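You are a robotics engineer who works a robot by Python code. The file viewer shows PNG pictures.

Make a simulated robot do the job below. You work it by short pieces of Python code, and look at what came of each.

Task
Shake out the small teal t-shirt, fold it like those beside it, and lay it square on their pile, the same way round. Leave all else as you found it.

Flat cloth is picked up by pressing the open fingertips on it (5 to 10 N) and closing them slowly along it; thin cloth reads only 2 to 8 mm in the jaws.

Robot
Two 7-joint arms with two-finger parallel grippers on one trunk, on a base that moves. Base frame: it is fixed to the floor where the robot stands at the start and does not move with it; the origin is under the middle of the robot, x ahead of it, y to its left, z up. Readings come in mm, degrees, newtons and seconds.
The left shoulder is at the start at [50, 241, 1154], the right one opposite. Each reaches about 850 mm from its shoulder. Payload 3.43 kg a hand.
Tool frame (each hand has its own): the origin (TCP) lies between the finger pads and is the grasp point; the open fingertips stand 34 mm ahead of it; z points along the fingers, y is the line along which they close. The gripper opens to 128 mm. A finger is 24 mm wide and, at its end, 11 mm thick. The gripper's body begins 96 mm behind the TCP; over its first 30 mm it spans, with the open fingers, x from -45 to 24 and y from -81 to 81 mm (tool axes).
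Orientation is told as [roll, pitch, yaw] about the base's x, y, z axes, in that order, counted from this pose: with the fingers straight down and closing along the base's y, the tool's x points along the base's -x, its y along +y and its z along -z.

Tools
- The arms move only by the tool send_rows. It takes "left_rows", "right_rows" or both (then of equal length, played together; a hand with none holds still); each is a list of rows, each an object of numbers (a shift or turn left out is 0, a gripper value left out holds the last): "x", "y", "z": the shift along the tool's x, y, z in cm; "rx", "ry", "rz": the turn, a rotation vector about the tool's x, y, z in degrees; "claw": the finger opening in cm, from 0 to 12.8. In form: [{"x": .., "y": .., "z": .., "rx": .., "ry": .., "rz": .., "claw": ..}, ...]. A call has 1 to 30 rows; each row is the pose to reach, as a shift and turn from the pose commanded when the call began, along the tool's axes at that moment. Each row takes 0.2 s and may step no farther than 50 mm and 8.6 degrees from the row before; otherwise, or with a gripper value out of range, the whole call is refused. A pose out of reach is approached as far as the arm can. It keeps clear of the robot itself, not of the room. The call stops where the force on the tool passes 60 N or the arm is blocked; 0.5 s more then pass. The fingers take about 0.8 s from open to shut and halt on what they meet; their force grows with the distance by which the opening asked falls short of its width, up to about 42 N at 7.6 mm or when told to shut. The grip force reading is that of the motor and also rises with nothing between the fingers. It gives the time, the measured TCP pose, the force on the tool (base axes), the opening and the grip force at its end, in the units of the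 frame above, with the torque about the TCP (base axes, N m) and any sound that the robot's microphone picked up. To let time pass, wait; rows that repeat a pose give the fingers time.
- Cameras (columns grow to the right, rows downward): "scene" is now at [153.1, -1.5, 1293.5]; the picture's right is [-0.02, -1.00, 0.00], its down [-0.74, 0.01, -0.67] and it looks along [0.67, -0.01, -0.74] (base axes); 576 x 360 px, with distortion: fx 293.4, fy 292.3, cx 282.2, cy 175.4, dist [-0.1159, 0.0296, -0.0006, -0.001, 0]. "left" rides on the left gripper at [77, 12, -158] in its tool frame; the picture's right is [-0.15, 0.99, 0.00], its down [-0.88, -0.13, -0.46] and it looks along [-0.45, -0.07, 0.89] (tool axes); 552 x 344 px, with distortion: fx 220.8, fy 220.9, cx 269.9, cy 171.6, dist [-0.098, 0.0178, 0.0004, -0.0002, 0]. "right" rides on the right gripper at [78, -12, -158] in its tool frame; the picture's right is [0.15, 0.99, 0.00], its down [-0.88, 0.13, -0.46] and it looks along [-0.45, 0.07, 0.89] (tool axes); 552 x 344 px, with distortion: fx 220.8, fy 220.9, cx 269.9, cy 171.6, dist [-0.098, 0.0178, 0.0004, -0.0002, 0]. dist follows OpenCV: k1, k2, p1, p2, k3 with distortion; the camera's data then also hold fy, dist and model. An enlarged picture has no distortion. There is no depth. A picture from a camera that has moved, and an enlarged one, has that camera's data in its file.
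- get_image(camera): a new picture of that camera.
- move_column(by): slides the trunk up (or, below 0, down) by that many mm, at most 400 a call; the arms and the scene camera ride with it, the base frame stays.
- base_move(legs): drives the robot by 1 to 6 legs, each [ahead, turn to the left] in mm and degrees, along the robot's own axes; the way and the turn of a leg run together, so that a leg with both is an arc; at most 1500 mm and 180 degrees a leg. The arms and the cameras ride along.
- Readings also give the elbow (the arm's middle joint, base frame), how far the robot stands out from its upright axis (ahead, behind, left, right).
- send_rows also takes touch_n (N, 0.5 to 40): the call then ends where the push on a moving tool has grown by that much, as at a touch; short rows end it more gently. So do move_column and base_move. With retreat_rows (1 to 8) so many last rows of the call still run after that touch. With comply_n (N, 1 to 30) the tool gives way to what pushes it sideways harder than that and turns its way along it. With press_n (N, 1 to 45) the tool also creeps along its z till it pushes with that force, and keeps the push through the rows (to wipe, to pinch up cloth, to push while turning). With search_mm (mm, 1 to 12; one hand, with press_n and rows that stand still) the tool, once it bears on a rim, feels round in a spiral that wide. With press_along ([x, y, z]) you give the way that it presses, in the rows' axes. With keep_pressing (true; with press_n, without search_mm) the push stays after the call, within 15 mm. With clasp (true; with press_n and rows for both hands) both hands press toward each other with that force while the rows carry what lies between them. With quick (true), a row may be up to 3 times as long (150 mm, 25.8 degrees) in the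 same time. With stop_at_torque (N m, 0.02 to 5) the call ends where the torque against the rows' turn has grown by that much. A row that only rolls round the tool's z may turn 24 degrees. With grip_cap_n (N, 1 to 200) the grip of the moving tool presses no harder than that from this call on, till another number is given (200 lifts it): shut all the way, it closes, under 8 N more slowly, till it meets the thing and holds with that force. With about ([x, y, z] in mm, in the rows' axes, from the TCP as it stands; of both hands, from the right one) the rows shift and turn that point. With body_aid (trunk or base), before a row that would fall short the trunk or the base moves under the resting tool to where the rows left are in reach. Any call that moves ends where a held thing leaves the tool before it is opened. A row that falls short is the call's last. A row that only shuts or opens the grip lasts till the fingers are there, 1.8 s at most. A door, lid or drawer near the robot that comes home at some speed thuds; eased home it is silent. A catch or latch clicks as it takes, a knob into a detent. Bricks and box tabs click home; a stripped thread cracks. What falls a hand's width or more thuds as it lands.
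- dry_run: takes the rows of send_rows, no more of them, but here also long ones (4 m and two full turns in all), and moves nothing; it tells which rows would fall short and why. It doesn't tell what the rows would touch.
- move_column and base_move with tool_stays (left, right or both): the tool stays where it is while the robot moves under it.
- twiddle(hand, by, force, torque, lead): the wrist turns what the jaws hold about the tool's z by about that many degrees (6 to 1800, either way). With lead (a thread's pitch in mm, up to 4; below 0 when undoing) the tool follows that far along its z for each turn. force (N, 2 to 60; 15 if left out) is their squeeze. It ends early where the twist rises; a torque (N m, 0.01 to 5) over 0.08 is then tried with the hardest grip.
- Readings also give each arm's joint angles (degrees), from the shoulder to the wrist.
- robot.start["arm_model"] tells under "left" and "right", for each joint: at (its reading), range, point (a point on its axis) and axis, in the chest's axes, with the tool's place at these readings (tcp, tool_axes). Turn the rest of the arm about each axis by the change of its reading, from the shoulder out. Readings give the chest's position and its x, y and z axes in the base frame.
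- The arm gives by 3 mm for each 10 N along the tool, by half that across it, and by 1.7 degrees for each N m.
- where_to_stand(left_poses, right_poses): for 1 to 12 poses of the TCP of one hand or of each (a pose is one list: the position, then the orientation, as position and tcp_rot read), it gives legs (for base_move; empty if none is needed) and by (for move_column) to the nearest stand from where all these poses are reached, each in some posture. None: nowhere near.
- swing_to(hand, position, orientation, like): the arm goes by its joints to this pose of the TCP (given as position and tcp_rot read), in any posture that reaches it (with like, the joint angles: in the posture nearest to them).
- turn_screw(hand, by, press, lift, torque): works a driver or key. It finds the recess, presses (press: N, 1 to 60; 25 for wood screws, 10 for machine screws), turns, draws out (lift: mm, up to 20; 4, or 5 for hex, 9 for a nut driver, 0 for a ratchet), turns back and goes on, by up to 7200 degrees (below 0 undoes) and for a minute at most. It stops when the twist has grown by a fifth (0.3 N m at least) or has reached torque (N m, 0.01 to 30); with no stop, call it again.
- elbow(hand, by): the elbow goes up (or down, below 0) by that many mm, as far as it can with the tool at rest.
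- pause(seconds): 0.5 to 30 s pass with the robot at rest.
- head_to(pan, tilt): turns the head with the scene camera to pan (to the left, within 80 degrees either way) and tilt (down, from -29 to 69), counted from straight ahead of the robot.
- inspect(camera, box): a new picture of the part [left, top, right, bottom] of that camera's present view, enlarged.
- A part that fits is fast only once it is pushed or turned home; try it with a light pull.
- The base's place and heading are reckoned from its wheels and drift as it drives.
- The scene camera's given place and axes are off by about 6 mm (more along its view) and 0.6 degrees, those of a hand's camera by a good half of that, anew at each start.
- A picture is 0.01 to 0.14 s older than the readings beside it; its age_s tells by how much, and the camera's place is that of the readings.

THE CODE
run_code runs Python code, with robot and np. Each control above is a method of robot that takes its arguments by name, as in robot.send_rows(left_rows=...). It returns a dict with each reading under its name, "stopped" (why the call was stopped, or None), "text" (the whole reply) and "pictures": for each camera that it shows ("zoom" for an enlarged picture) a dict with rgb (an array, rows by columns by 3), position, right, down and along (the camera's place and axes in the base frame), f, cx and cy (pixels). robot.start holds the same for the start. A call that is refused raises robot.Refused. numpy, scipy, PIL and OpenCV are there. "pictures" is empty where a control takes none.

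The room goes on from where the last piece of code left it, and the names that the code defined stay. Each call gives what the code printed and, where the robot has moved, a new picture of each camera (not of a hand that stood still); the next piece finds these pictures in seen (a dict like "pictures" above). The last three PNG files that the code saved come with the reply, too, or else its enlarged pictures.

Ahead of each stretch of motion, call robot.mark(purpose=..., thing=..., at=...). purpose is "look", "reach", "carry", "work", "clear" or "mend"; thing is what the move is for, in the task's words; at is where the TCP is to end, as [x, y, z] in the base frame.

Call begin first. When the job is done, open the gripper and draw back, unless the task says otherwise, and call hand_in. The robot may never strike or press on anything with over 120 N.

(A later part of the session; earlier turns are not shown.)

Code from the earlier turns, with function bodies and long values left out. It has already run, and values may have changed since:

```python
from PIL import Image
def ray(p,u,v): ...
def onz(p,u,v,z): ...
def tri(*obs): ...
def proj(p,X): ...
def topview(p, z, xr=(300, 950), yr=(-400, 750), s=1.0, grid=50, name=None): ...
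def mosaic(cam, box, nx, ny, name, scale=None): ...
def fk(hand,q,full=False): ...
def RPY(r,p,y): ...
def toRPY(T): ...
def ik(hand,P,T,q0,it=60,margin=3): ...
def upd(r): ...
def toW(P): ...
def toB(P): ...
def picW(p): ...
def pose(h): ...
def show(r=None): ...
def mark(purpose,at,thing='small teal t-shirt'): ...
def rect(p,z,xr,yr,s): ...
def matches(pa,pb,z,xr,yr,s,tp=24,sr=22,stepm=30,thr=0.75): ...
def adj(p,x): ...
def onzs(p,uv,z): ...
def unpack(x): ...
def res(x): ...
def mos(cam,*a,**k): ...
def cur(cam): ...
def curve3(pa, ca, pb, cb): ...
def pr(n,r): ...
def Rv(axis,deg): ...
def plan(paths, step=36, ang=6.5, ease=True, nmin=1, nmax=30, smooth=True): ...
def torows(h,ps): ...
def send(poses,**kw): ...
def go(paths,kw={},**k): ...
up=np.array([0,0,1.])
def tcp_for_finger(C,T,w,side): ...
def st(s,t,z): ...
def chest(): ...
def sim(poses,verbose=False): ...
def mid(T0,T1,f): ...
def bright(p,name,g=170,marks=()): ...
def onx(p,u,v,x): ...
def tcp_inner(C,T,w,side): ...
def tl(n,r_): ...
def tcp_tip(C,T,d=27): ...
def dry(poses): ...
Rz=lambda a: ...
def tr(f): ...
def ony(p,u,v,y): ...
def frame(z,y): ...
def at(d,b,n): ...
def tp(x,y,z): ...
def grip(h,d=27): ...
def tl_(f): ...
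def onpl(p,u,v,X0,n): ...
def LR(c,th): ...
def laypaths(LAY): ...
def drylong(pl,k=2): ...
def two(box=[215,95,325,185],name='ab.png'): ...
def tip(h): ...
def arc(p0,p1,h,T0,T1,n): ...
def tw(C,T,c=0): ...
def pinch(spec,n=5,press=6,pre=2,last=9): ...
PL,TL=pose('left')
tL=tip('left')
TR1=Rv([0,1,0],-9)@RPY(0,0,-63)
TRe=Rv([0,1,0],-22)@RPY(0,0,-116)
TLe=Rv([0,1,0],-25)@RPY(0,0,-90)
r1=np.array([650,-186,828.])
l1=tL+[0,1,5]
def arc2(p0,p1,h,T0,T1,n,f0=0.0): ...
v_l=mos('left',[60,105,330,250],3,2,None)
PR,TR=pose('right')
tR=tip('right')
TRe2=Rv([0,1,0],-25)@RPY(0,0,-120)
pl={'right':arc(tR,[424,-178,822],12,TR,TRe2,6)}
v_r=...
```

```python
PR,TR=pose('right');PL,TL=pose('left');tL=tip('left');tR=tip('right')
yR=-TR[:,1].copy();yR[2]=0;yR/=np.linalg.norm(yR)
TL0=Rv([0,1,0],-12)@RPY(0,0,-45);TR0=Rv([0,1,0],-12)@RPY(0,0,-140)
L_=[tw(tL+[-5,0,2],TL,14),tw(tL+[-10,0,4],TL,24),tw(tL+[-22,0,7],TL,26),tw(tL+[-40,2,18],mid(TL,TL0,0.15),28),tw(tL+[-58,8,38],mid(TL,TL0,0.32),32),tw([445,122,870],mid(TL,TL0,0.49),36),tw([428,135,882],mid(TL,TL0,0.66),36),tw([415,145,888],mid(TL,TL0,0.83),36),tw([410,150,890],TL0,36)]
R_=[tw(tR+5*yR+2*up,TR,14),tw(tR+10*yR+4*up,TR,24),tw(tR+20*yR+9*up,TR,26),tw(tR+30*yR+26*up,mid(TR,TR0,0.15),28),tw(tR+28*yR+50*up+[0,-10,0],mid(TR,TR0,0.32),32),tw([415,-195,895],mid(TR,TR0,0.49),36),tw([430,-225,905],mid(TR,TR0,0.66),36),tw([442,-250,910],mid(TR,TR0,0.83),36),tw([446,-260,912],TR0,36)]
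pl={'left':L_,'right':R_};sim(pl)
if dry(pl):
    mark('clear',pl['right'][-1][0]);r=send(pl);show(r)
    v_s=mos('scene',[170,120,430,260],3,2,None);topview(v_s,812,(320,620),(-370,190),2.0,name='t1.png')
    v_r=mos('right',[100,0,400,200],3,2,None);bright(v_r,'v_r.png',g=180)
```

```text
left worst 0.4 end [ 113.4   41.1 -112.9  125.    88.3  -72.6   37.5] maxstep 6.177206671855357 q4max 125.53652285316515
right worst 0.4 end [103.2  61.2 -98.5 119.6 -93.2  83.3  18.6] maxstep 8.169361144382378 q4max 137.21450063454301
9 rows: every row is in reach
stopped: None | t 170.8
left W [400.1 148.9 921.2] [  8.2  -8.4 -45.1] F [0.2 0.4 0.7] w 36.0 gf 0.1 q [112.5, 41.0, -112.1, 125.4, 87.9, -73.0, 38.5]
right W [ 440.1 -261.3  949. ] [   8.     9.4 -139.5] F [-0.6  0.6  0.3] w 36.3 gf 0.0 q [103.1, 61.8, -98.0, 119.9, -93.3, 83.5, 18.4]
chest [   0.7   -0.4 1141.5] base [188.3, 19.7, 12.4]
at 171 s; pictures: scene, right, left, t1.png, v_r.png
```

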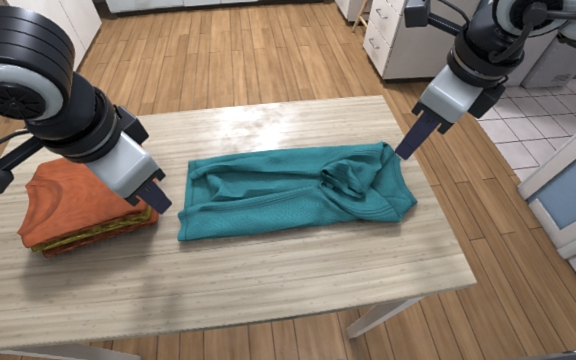

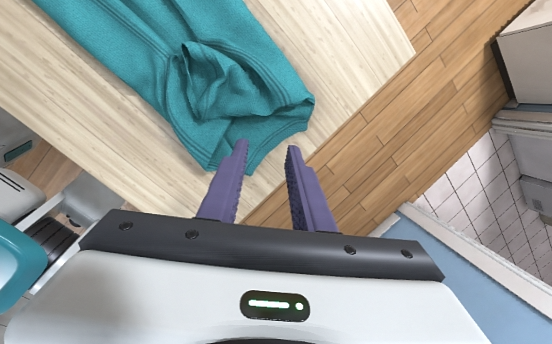

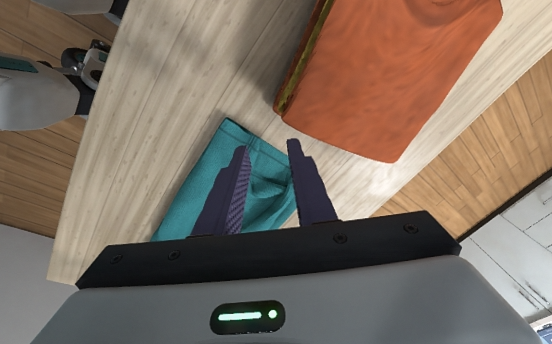

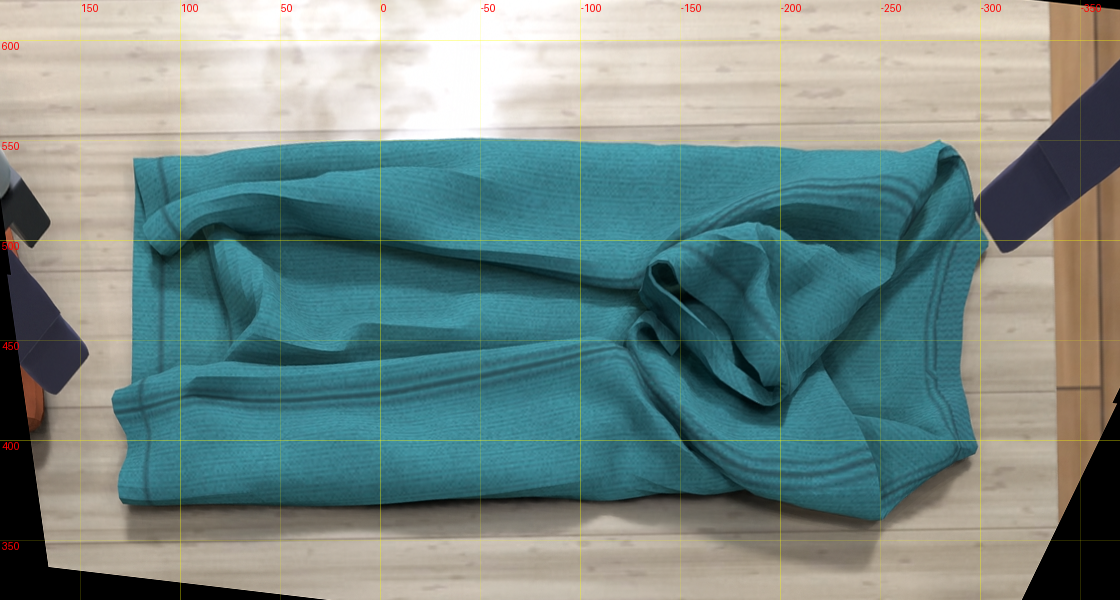

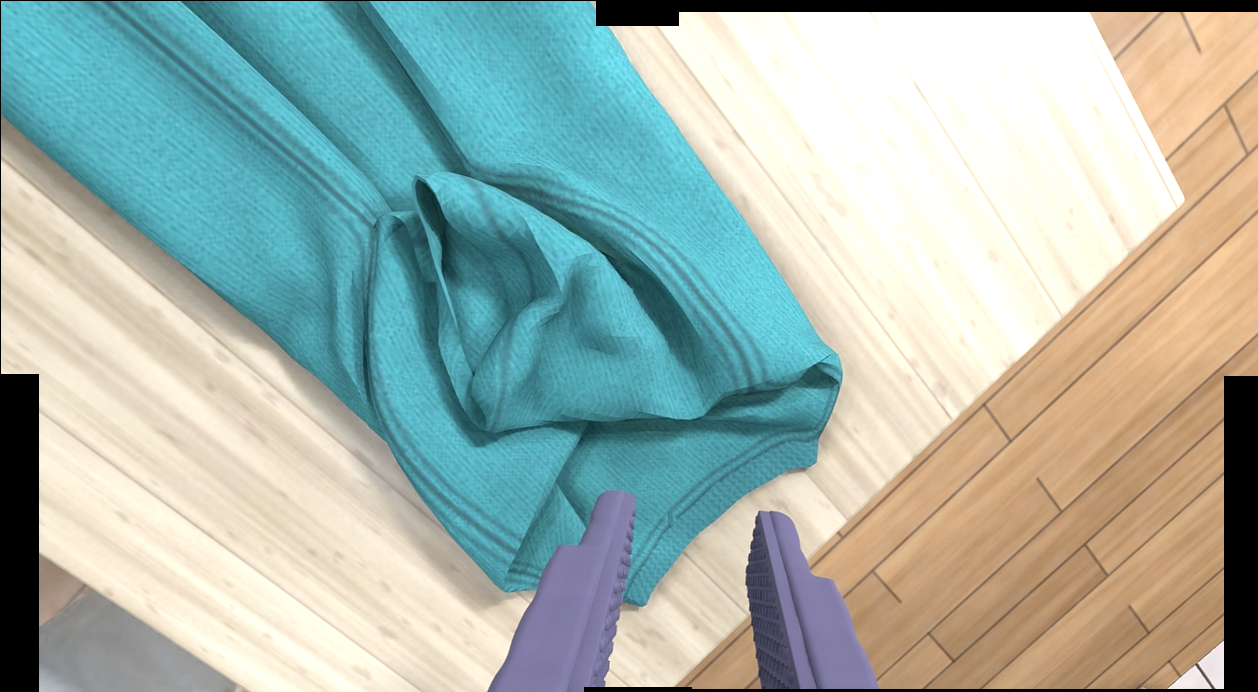

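```python
g_s=mos('scene',[305,135,420,230],2,2,None);bright(g_s,'g_s.png',g=170)
v_r=mos('right',[150,25,270,135],2,2,None);bright(v_r,'v_r.png',g=170)
```

```text
at 171 s; pictures: g_s.png, v_r.png
```

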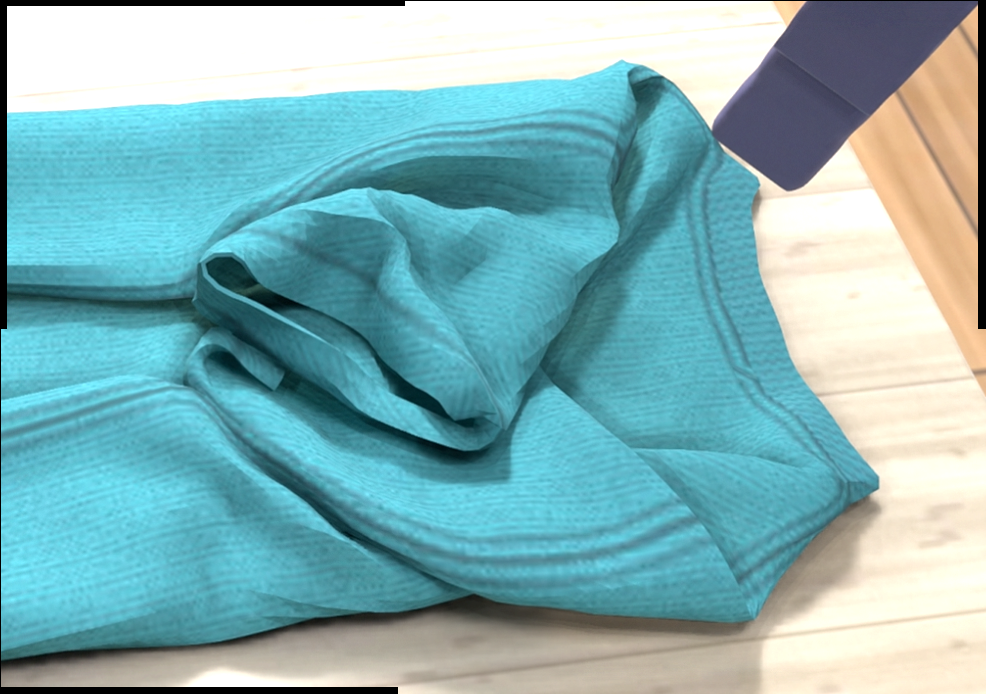

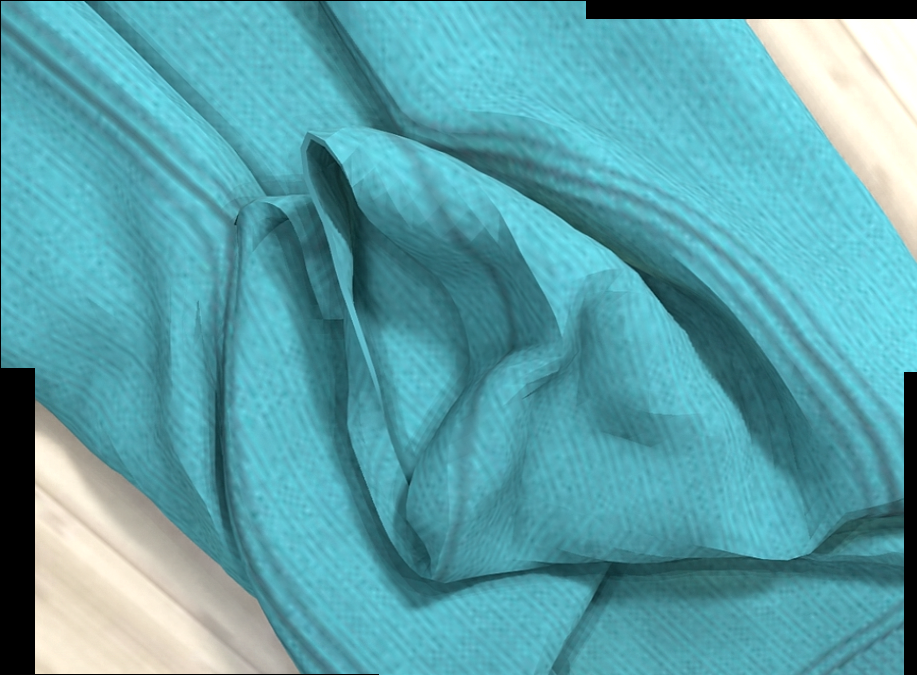

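```python
print('cuff corner',tri((v_r,309,134),(g_s,202,262)),tri((v_r,325,142),(g_s,232,255)))
print('cuff top corner',tri((v_r,432,579),(g_s,485,448)))
print('armpit far',tri((v_r,402,125),(g_s,195,295)),'near',tri((v_r,237,222),(g_s,186,383)))
print('hump',tri((v_r,640,272),(g_s,368,188)),'kink',tri((v_r,795,558),(g_s,616,245)))
for r_ in curve3(v_r,[(335,220),(352,300),(375,390),(408,480)],g_s,[(202,262),(208,283),(270,315),(330,345),(375,375),(400,398),(450,422),(490,420)]):print('inner edge',r_)
for r_ in curve3(v_r,[(430,160),(445,220),(490,280),(508,330)],g_s,[(255,215),(295,245),(345,275),(400,315),(440,345),(490,400)]):print('stitch',r_)
```

```text
cuff corner (array([ 459.6, -124.4,  850.1]), [0.4, 0.4]) (array([ 459.5, -130. ,  854.2]), [2.5, 2.5])
cuff top corner (array([ 410.6, -193.8,  823.1]), [0.8, 0.8])
armpit far (array([ 474.6, -127.7,  816.7]), [2.3, 2.3]) near (array([ 436.8, -118.7,  827.7]), [0.2, 0.2])
hump (array([ 492.2, -180.7,  832.9]), [0.1, 0.1]) kink (array([ 477. , -251.7,  816.3]), [0.5, 0.5])
inner edge (array([ 452. , -134.8,  841.6]), [0.1, 0.1])
inner edge (array([ 443.3, -146.4,  840.4]), [0.1, 0.1])
inner edge (array([ 433.3, -160.4,  837.2]), [0.1, 0.1])
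inner edge (array([ 423.4, -176.3,  827.8]), [0.1, 0.1])
stitch (array([ 473.4, -141.7,  850. ]), [0.3, 0.3])
stitch (array([ 468.1, -149.6,  845.6]), [0.0, 0.0])
stitch (array([ 467. , -161.2,  834.9]), [0.0, 0.0])
stitch (array([ 462.8, -169.9,  830. ]), [0.0, 0.0])
at 171 s; pictures: none, as the robot has not moved
```

```python
PR,TR=pose('right');PL,TL=pose('left')
TRp=Rv([0,1,0],-8)@RPY(0,0,-178)
TLh=Rv([1,0,0],-5)@Rv([0,1,0],-14)@RPY(0,0,0);print(TLh[:,2])
R_=[tw([490,-165,885],mid(TR,TRp,0.8),16),tw([500,-141,840],TRp,14),tw([468,-139,828],TRp,14),tw([443,-137,816],TRp,14),tw([438,-133,850],TRp,14),tw([445,-110,900],TRp,24)]
Lh=np.array([388,117,868.])
L_=[tw([397,128,878],mid(TL,TLh,0.75),35)]+[tw(Lh,TLh,35)]*5
pl=plan({'left':L_,'right':R_},step=20,ang=7);sim(pl)
if dry(pl):
    mark('work',[443,-137,850]);r=send(pl);show(r)
    v_r=mos('right',[120,0,420,200],3,2,None);bright(v_r,'v_r.png',g=180)
    g_s=mos('scene',[305,135,420,230],2,2,None);bright(g_s,'g_s.png',g=170)
    v_l=mos('left',[170,60,380,230],2,2,None);bright(v_l,'v_l.png',g=180)
```

```text
[ 0.2 -0.1 -1. ]
left worst 0.5 end [ 108.1   40.2 -111.7  130.8   79.5  -68.7   92.7] maxstep 7.30347985919137 q4max 130.77119378429552
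right worst 0.5 end [ 99.7  33.6 -96.4 110.5 -90.6  84.4  74.9] maxstep 7.330587970597698 q4max 118.04737033579792
17 rows: every row is in reach
stopped: None | t 175.0
left W [382.2 120.8 901.6] [ -4.9 -14.4   0.8] F [ 0.5 -0.   0.7] w 36.0 gf 0.0 q [109.0, 40.2, -112.3, 130.8, 79.7, -68.5, 92.2]
right W [ 439.4 -111.6  930.7] [  -0.1    7.8 -178.3] F [ 0.4  0.5 -0.2] w 27.5 gf 0.1 q [99.5, 34.1, -96.4, 111.0, -90.6, 84.0, 75.1]
chest [   1.5   -0.  1140. ] base [188.3, 19.7, 12.4]
at 175 s; pictures: scene, right, left, v_r.png, g_s.png, v_l.png
```

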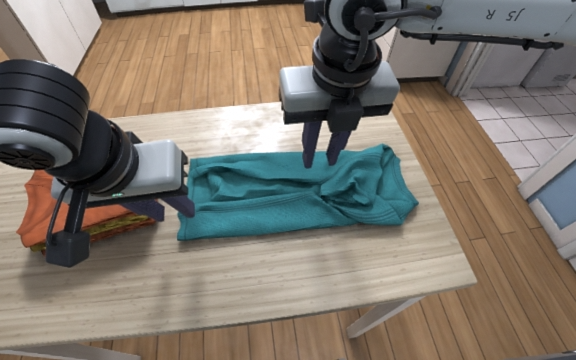

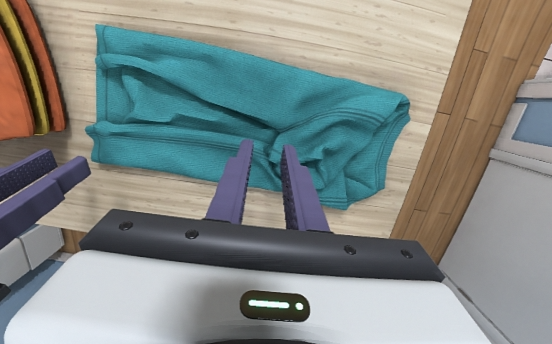

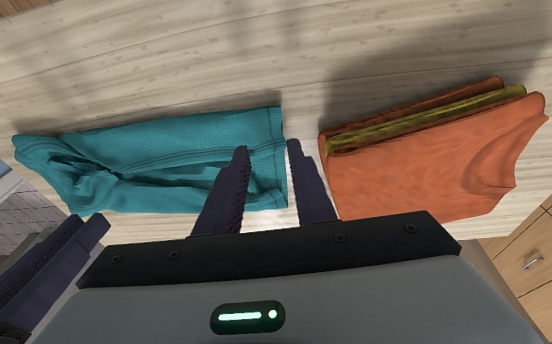

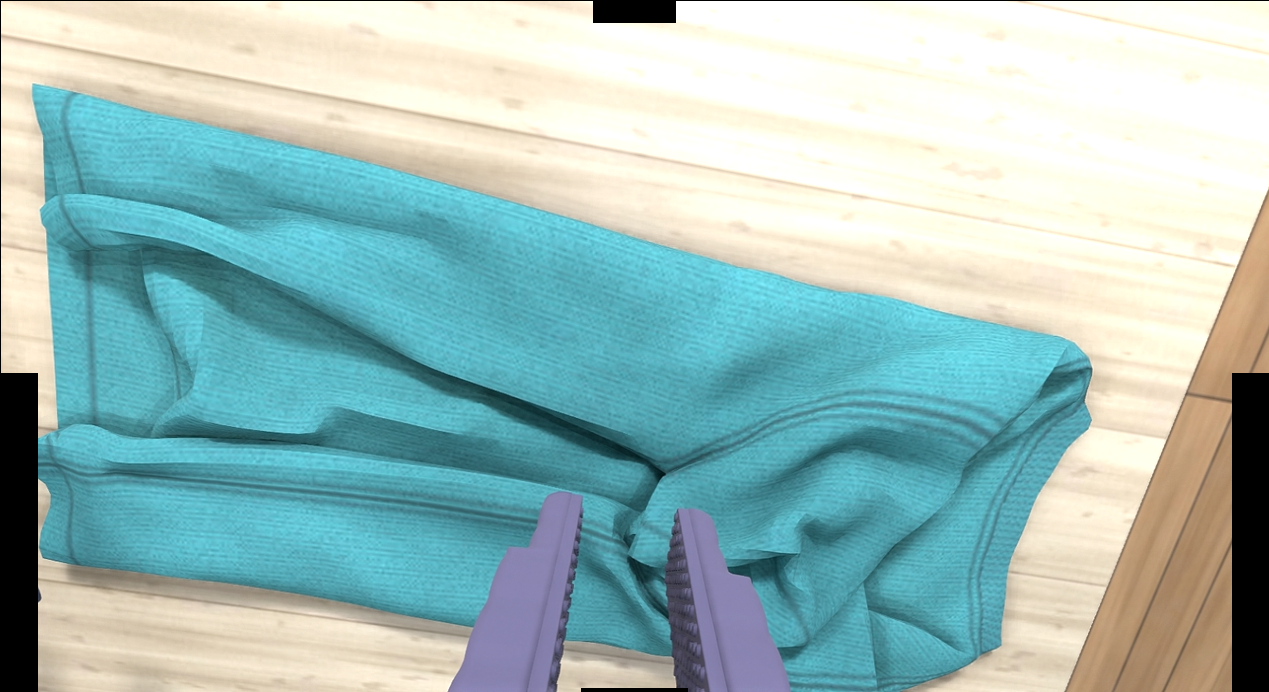

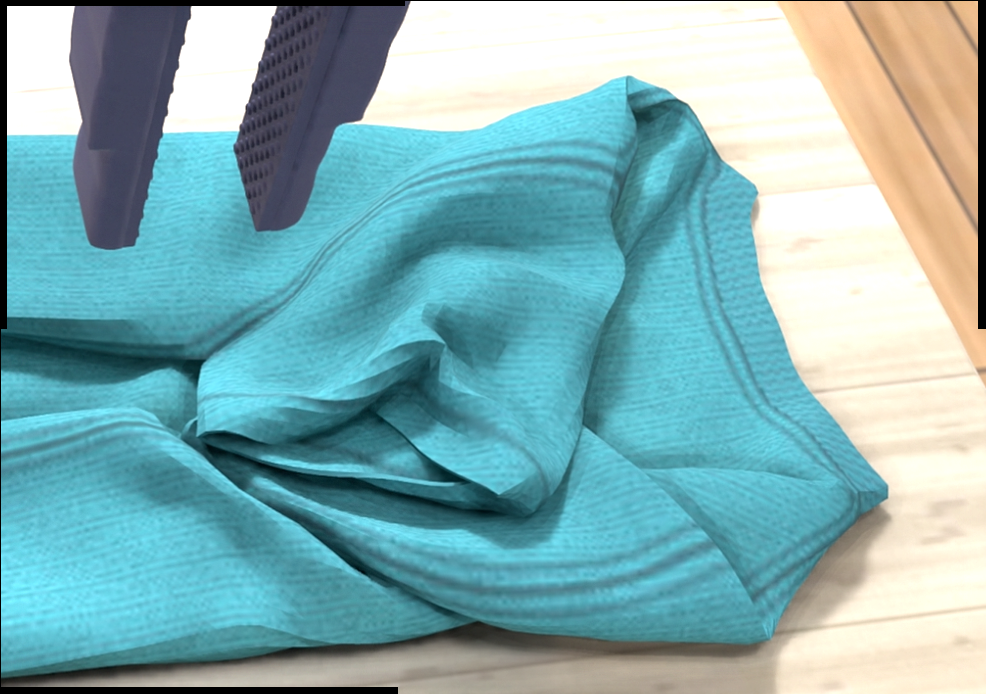

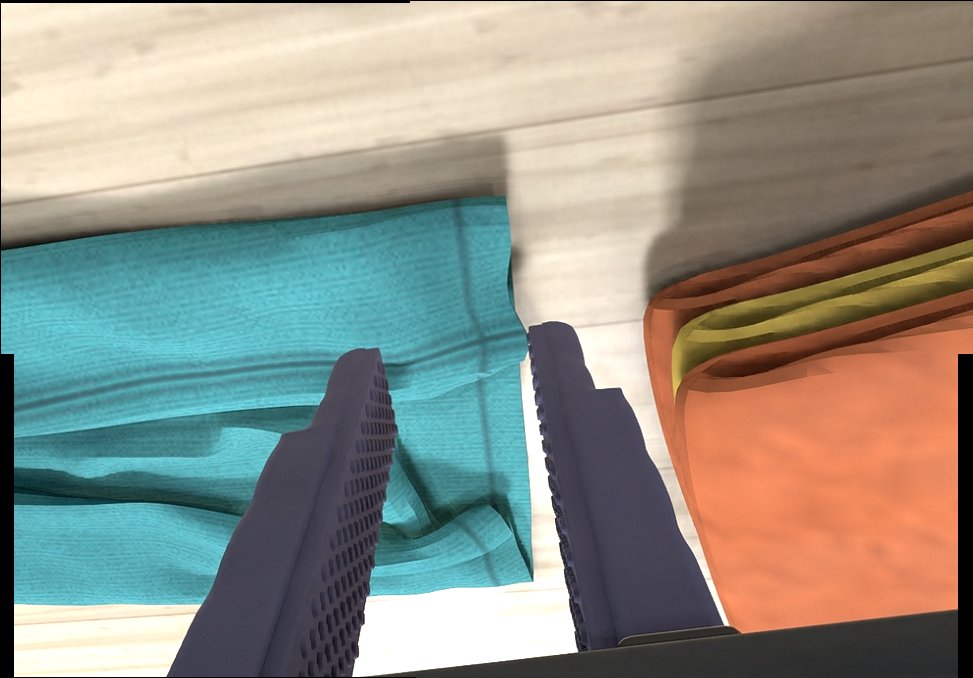

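```python
v_r=mos('right',[70,10,430,225],3,3,None);topview(v_r,811,(330,590),(-340,160),2.4,name='t2.png')
v_s=mos('scene',[170,120,430,260],3,2,None);topview(v_s,811,(330,590),(-340,160),2.4,name='t1.png')
TRh=Rv([1,0,0],-5)@Rv([0,1,0],-12)@RPY(0,0,180)
Lt=np.array([388,117,810.]);Rt=np.array([524,113,810.])
PR,TR=pose('right')
pl=plan({'left':[tw([388,117,850],TLh,36),tw([388,117,835],TLh,36),tw(Lt,TLh,36)],'right':[tw([505,40,880],mid(TR,TRh,0.7),34),tw([524,108,845],TRh,34),tw(Rt,TRh,34)]},step=34);sim(pl);dry(pl)
```

```text
left worst 0.3 end [ 101.5   38.1 -117.3  129.3   68.7  -64.6   96.8] maxstep 2.879721806812313 q4max 130.8814551764183
right worst 0.3 end [  88.3  -16.9 -102.8   52.2  -96.9   79.8   70.6] maxstep 10.461262238364569 q4max 107.63954027699339
10 rows: every row is in reach
at 175 s; pictures: scene, t2.png, t1.png
```

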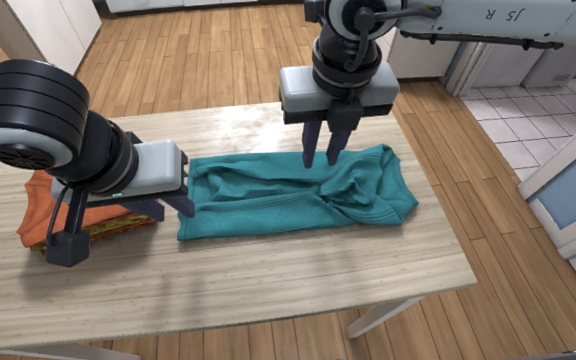

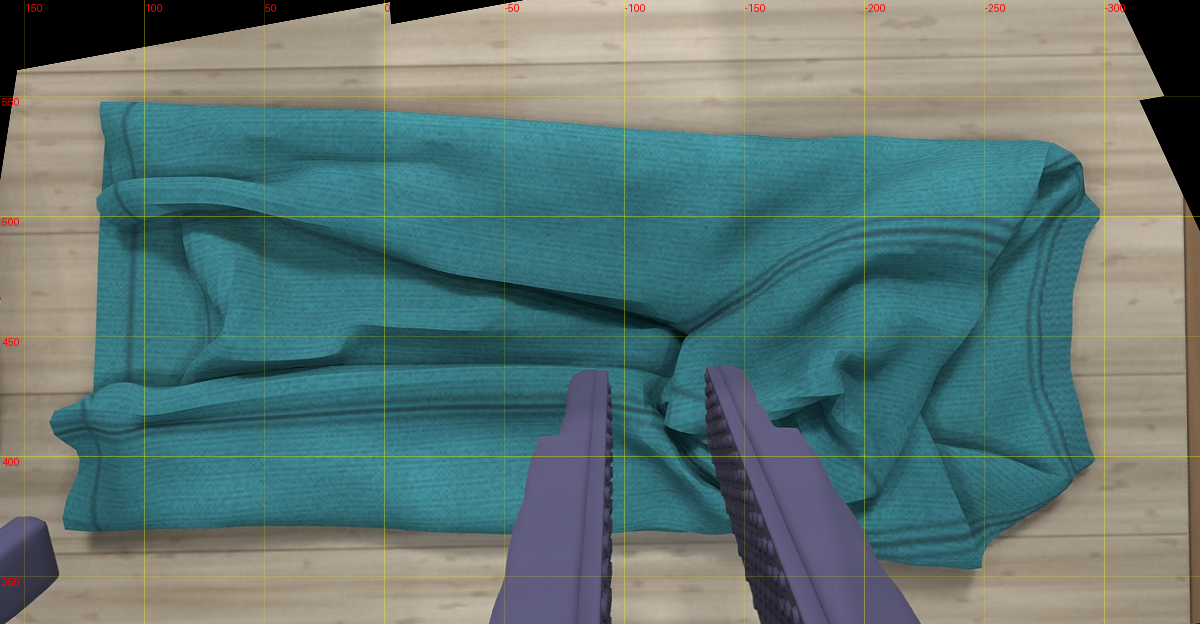

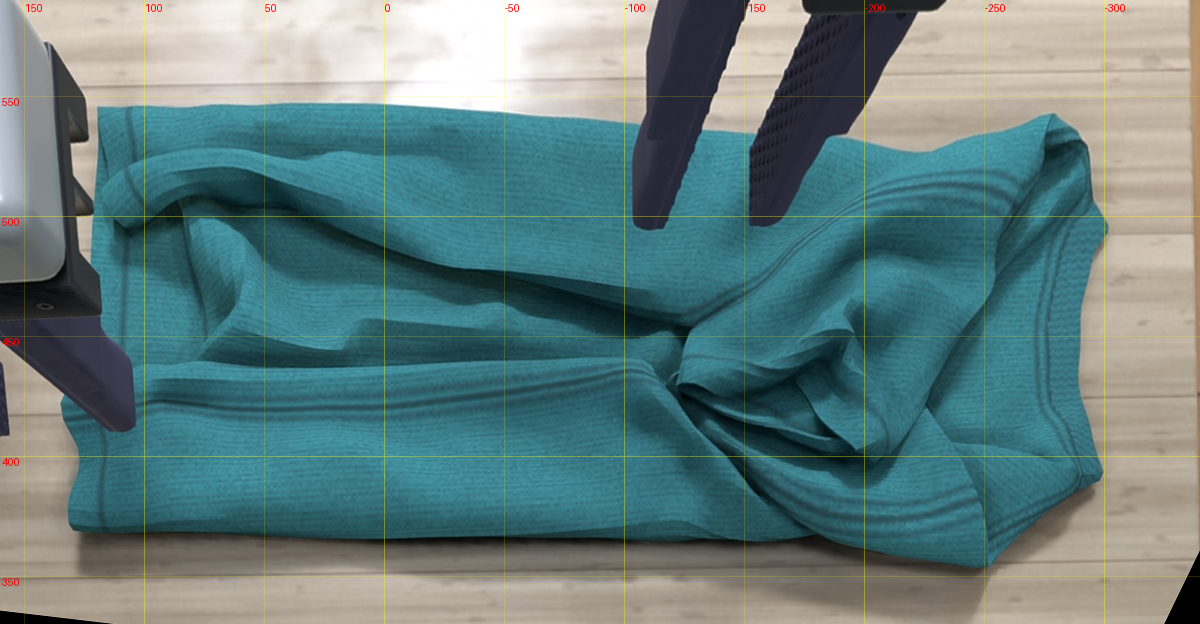

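```python
Lt=np.array([388,120.5,809.]);Rt=np.array([527,108.5,809.])
pl=plan({'left':[tw([388,120,855],TLh,35),tw([388,120.5,838],TLh,35),tw(Lt,TLh,35)],'right':[tw([507,35,882],mid(TR,TRh,0.7),33),tw([527,104,846],TRh,33),tw(Rt,TRh,33)]},step=30)
if dry(pl):
    mark('reach',Rt+34*up);r=send(pl);show(r);two([195,70,345,200]);print(tip('left'),tip('right'))
```

```text
11 rows: every row is in reach
stopped: None | t 177.8
left W [378.1 123.4 841.5] [ -5.2 -13.9   1.4] F [-0.4 -0.5  0. ] w 36.0 gf 0.1 q [101.3, 38.6, -117.8, 129.4, 68.2, -64.1, 96.8]
right W [520.2 113.1 841.8] [   5.1   12.1 -178.8] F [-0.1  0.1  0.7] w 33.4 gf 0.3 q [87.5, -16.8, -102.4, 51.4, -97.9, 79.7, 69.7]
chest [   0.4   -0.9 1141.1] base [188.3, 19.7, 12.4]
[386.3 120.5 808.6] [527.4 110.2 808.7]
at 178 s; pictures: scene, right, left, ab.png
```

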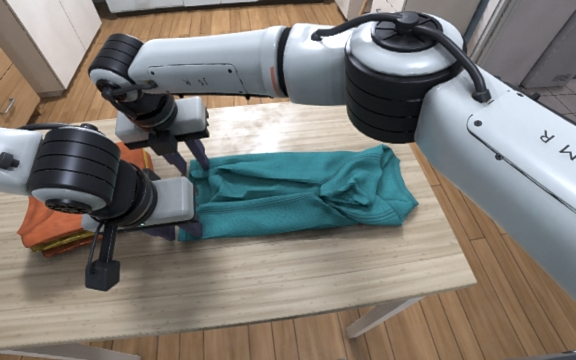

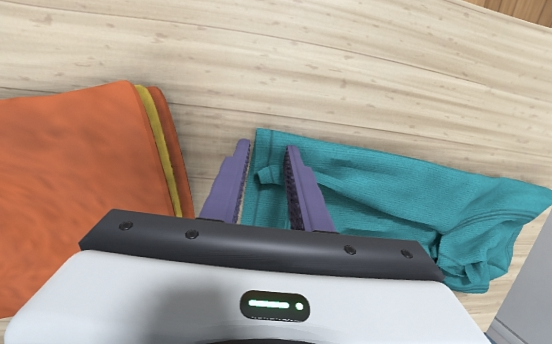

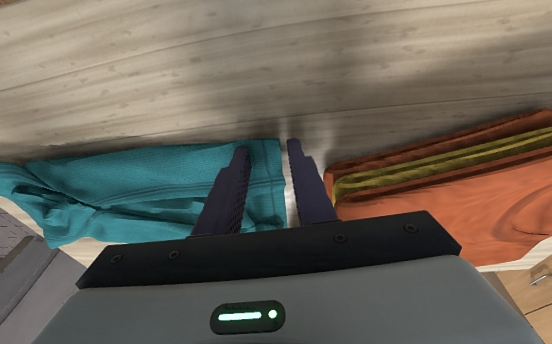

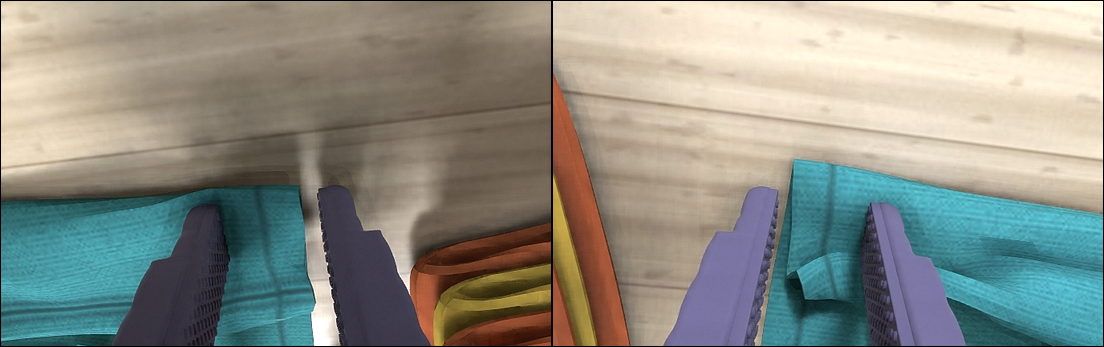

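```python
mark('work',[520,98,838])
r=pinch({'left':[0,-15,-1.5],'right':[0,-14,-1.5]},n=5,press=7)
two([195,70,345,200]);print(tip('left'),tip('right'))
```

```text
stopped: None | t 180.2
left W [380.2 108.1 838. ] [ -5.1 -14.    1.4] F [0.8 1.5 6.2] w 2.9 gf 29.0 q [99.9, 35.3, -116.8, 127.6, 67.9, -64.7, 98.6]
right W [521.3 100.6 839.3] [   5.2   12.2 -178.9] F [-1.1  1.   7. ] w 4.4 gf 34.3 q [87.7, -14.3, -102.7, 54.7, -98.2, 79.5, 70.7]
chest [  -0.6   -0.4 1141.4] base [188.3, 19.7, 12.4]
[388.5 105.2 805.1] [528.6  97.7 806.2]
at 180 s; pictures: scene, right, left, ab.png
```

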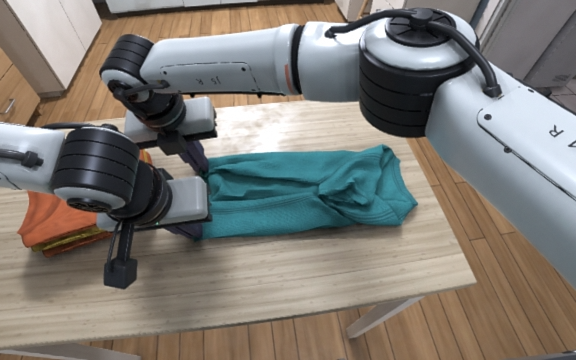

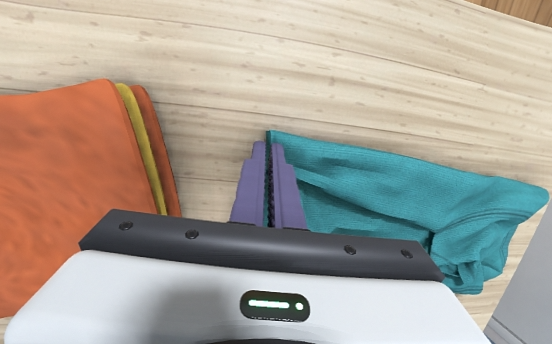

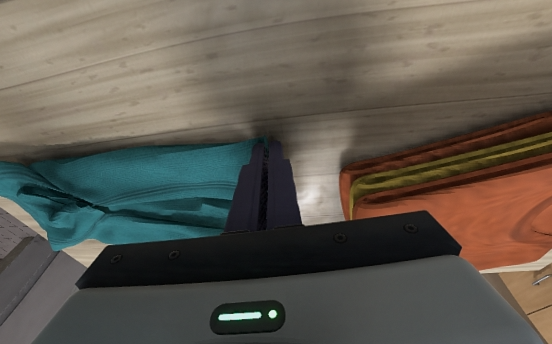

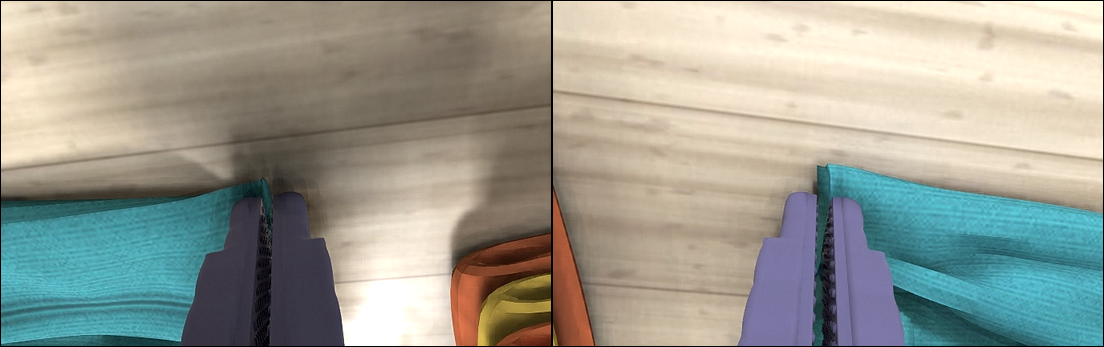

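```python
PR,TR=pose('right');PL,TL=pose('left');tL=tip('left');tR=tip('right')
for tl_a,fw in((8,0),(15,0),(15,-8),(22,0),(30,0)):
    TLe=Rv([1,0,0],-tl_a)@Rv([0,1,0],fw)@RPY(0,0,-3);TRe=Rv([1,0,0],15)@Rv([0,1,0],2)@RPY(0,0,178)
    pl={'left':arc(tL+[0,0,2],[377,-254,828],140,TL,TLe,22),'right':arc(tR+[0,0,2],[517,-257,828],140,TR,TRe,22)}
    print(tl_a,fw);sim(pl)
    if dry(pl):break
```

```text
8 0
left worst 34.9 end [ 78.2 -21.  -85.9  61.9  77.  -82.8  83.1] maxstep 11.079989293567678 q4max 128.41375041263538
right worst 0.5 end [ 83.2  50.3 -89.4  81.9 -79.6  78.9  31.5] maxstep 4.743769692262406 q4max 87.2498236355182
22 rows: left hand would fall short: row 17, 18, 19, 20, 21, 22 (row 17: the arm would meet the robot's body; short by 10.0 mm and 0.0 degrees; no clear posture reaches the last pose from here; with body_aid the robot looks for a place from which the rows are in reach)
15 0
left worst 0.5 end [ 87.2 -21.  -97.6  63.9  92.  -68.   81.7] maxstep 7.411848233514974 q4max 128.4728809015205
right worst 0.5 end [ 83.2  50.3 -89.4  81.9 -79.6  78.9  31.5] maxstep 4.743769692262406 q4max 87.2498236355182
22 rows: left hand would fall short: row 19, 20, 21, 22 (row 19: the arm would meet the robot's body; short by 5.0 mm and 0.0 degrees; no clear posture reaches the last pose from here; it does with the tool turned by [-30.0, -5.0, 0.0] degrees about the base axes; with body_aid the robot looks for a place from which the rows are in reach)
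15 -8
left worst 0.5 end [  90.2  -21.  -100.9   71.8   84.2  -65.2   93.3] maxstep 6.111122063900524 q4max 128.60955999289416
right worst 0.5 end [ 83.2  50.3 -89.4  81.9 -79.6  78.9  31.5] maxstep 4.743769692262406 q4max 87.2498236355182
22 rows: left hand would fall short: row 19, 20, 21, 22 (row 19: the arm would meet the robot's body; short by 8.0 mm and 0.0 degrees; no clear posture reaches the last pose from here; it does with the tool turned by [-29.0, -6.0, -4.0] degrees about the base axes; with body_aid the robot looks for a place from which the rows are in reach)
22 0
left worst 0.0 end [  90.4  -15.5 -102.7   72.4   95.7  -56.    83.8] maxstep 4.126853129000196 q4max 128.53224274825982
right worst 0.5 end [ 83.2  50.3 -89.4  81.9 -79.6  78.9  31.5] maxstep 4.743769692262406 q4max 87.2498236355182
22 rows: every row is in reach
at 180 s; pictures: scene
```

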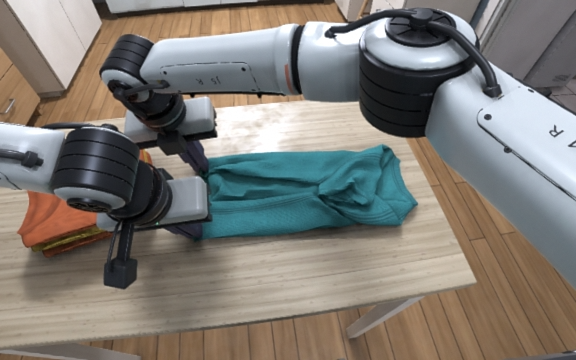

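```python
def arc3(p0,p1,h,T0,T1,n):
    out=[]
    for f in np.arange(1,n+1)/n:
        s=0.6*(1-np.cos(np.pi*f))/2+0.4*f;T=mid(T0,T1,s)
        C=np.array(p0)*(1-s)+np.array(p1)*s+up*h*max(0,np.sin(np.pi*s))**(0.92 if s<0.5 else 0.78)
        out.append((C-34*T[:,2],T,0))
    return out
TLe=Rv([1,0,0],-27)@RPY(0,0,-3)
pl={'left':arc3(tL+[0,0,3],[377,-254,828],142,TL,TLe,22),'right':arc3(tR+[0,0,3],[517,-257,828],142,TR,TRe,22)}
if dry(pl):
    mark('work',pl['right'][-1][0]);r=send(pl);show(r);print(tip('left'),tip('right'))
    v_s=mos('scene',[260,120,440,250],3,2,None);bright(v_s,'v_s.png',g=180)
    two([100,60,440,250]);
```

```text
22 rows: every row is in reach
stopped: None | t 185.0
left W [ 376.4 -239.3  857.7] [-27.1  -1.1  -2.6] F [1.5 0.4 0.4] w 2.8 gf 29.4 q [88.1, -11.2, -101.9, 77.6, 91.5, -51.2, 85.5]
right W [ 518.9 -265.5  857.6] [-14.8  -2.3 178.5] F [-0.7  0.4 -0.2] w 4.0 gf 32.5 q [83.4, 50.4, -90.0, 82.1, -79.6, 78.3, 31.6]
chest [   2.    -0.4 1141.8] base [188.3, 19.7, 12.4]
[ 376.3 -254.8  827.4] [ 517.8 -256.8  824.8]
at 185 s; pictures: scene, right, left, v_s.png, ab.png
```

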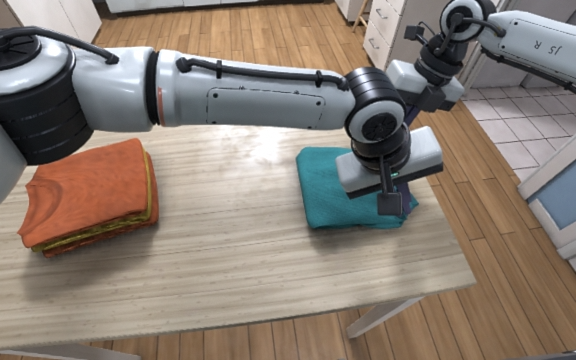

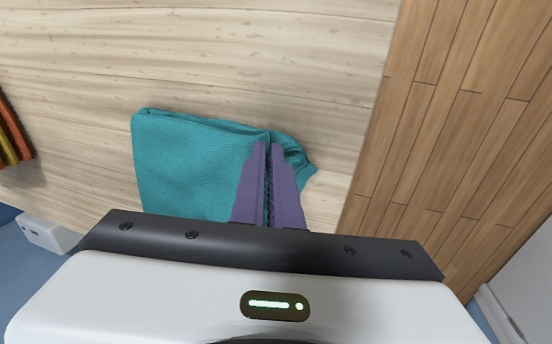

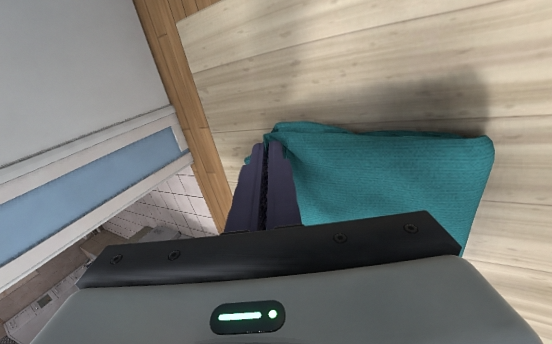

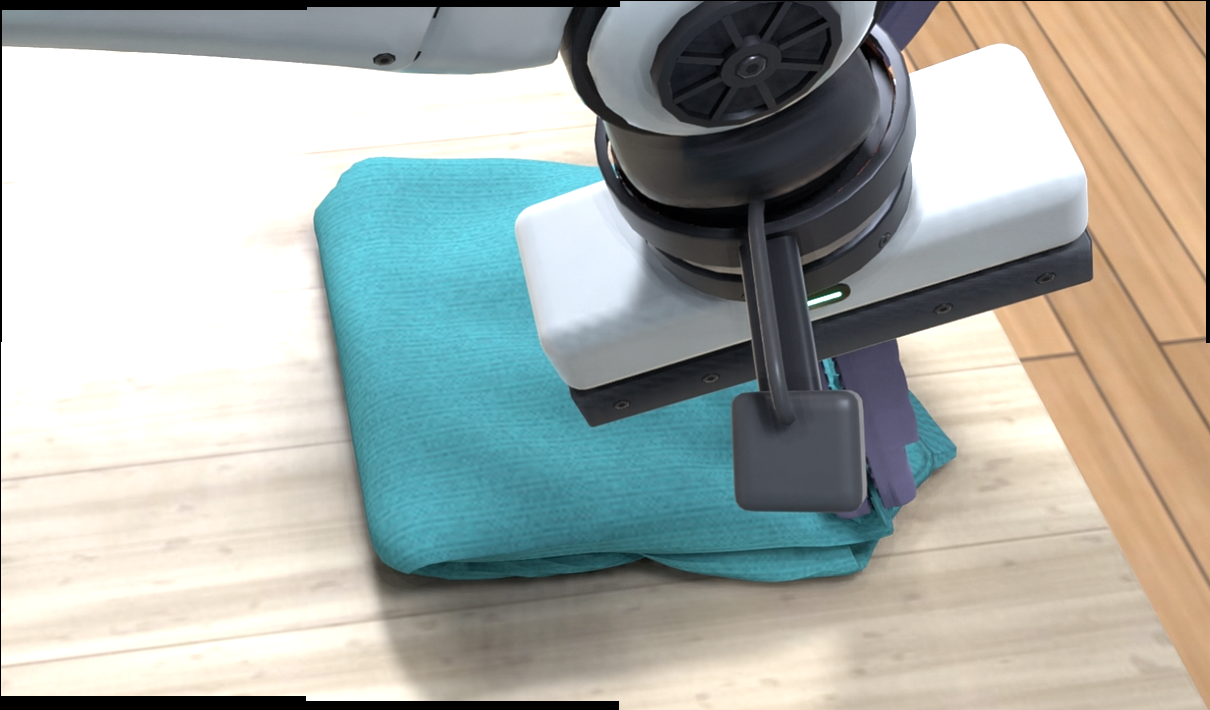

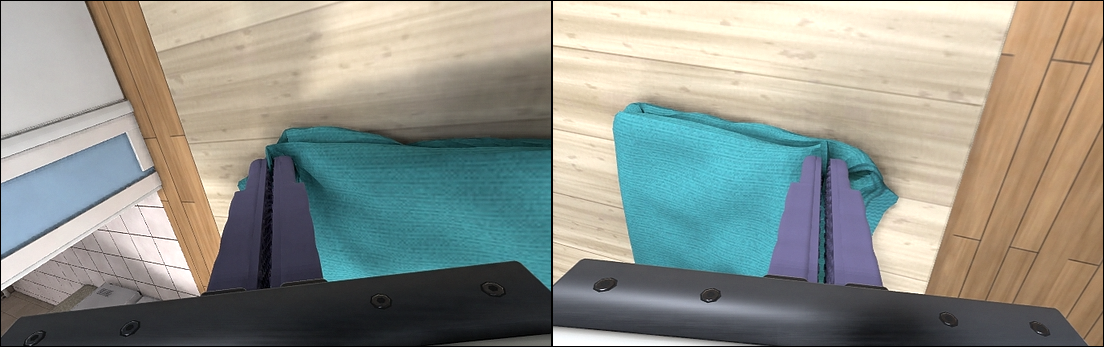

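```python
v_r=mos('right',[115,90,335,230],2,2,None);v_l=mos('left',[230,105,510,260],3,2,None)
A=topview(v_r,814,(330,580),(-330,-50),2.0);B=topview(v_l,814,(330,580),(-330,-50),2.0);C_=topview(v_s,814,(330,580),(-330,-50),2.0)
Image.fromarray(np.hstack([np.array(A),np.array(B),np.array(C_)])).save('t1.png')
print('near fold corner',tri((v_s,400,570),(cur('left'),489,138)))
```

```text
near fold corner (array([362.8, -93.9, 825.1]), [0.2, 0.2])
at 185 s; pictures: t1.png
```

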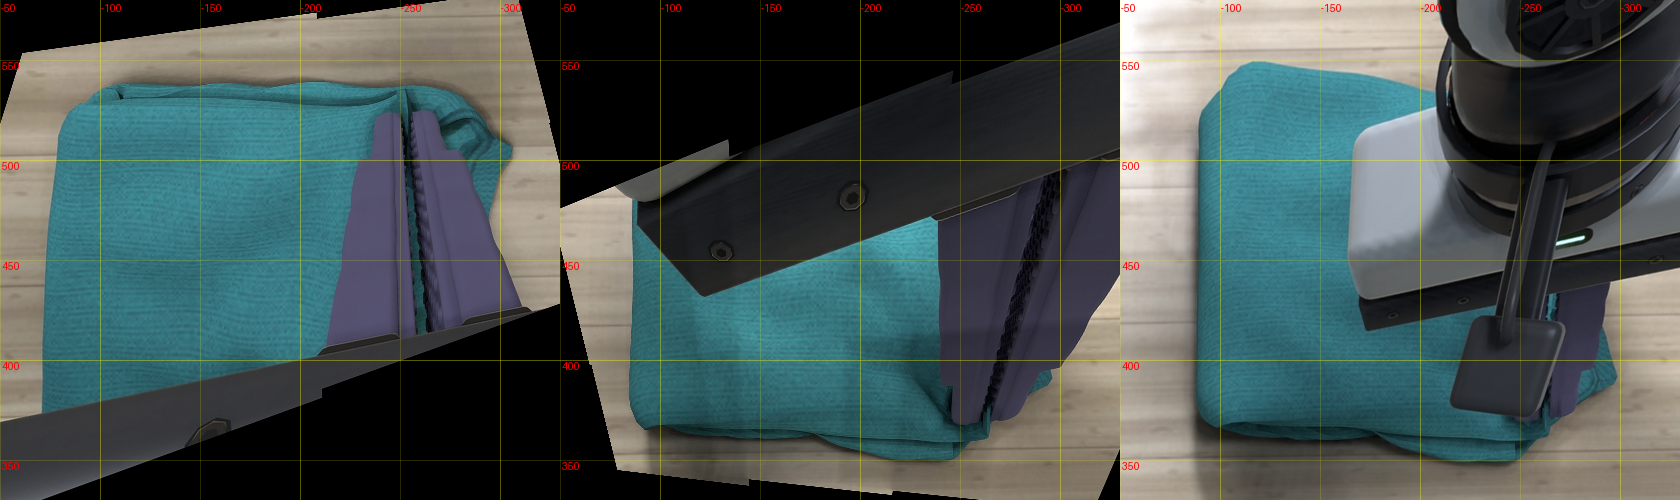

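```python
PR,TR=pose('right');PL,TL=pose('left');tL=tip('left');tR=tip('right')
TLc=Rv([1,0,0],-15)@Rv([0,1,0],-3)@RPY(0,0,-2);TRc=Rv([1,0,0],-15)@Rv([0,1,0],-1)@RPY(0,0,178)
TLb=Rv([1,0,0],-33)@RPY(0,0,-3)
def rel(t,T,Tb,Tc,xe):
    return [tw(t+[0,-5,1],T,14),tw(t+[0,-10,2],T,23),tw(t+[0,-22,3],mid(T,Tb,0.5),24),tw(t+[0,-36,7],Tb,24),tw(t+[0,-42,28],Tb,26),tw(t+[0,-25,58],mid(Tb,Tc,0.12),28),
            tw([xe,-240,898],mid(Tb,Tc,0.3),32),tw([xe,-198,900],mid(Tb,Tc,0.48),36),tw([xe,-156,898],mid(Tb,Tc,0.66),40),tw([xe,-118,893],mid(Tb,Tc,0.84),42),tw([xe,-95,886],Tc,42),tw([xe,-90,883],Tc,42)]
pl={'left':rel(tL,TL,TLb,TLc,385),'right':rel(tR,TR,TR,TRc,514)};sim(pl)
if dry(pl):
    mark('clear',pl['right'][-1][0]);r=send(pl);show(r)
    v_s=mos('scene',[280,120,440,250],2,2,None);bright(v_s,'v_s.png',g=180)
    v_r=mos('right',[210,50,500,240],3,2,None);v_l=mos('left',[60,70,330,250],3,2,None)
    A=topview(v_r,820,(330,580),(-330,-50),2.0);B=topview(v_l,820,(330,580),(-330,-50),2.0);C_=topview(v_s,820,(330,580),(-330,-50),2.0)
    Image.fromarray(np.hstack([np.array(A),np.array(B),np.array(C_)])).save('t1.png')
```

```text
left worst 0.4 end [ 101.    10.  -100.7  102.7   95.2  -64.3   90.4] maxstep 6.570194791979304 q4max 102.73378633662765
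right worst 0.3 end [ 95.6  10.7 -98.   75.1 -90.4  97.7  65.5] maxstep 10.39284283565653 q4max 87.97150449891559
12 rows: every row is in reach
stopped: None | t 188.6
left W [382.4 -80.3 911.5] [-15.3  -3.6  -1.4] F [-0.1 -0.5  0.9] w 41.6 gf 0.1 q [100.8, 10.1, -101.4, 103.1, 94.7, -63.3, 90.4]
right W [511.6 -85.2 915.2] [ 14.9   1.4 178.9] F [-1.1  0.1  0.5] w 42.1 gf 0.0 q [95.6, 11.6, -98.1, 76.1, -90.5, 97.5, 65.1]
chest [   2.1   -0.6 1141.5] base [188.3, 19.7, 12.4]
at 189 s; pictures: scene, right, left, v_s.png, t1.png
```

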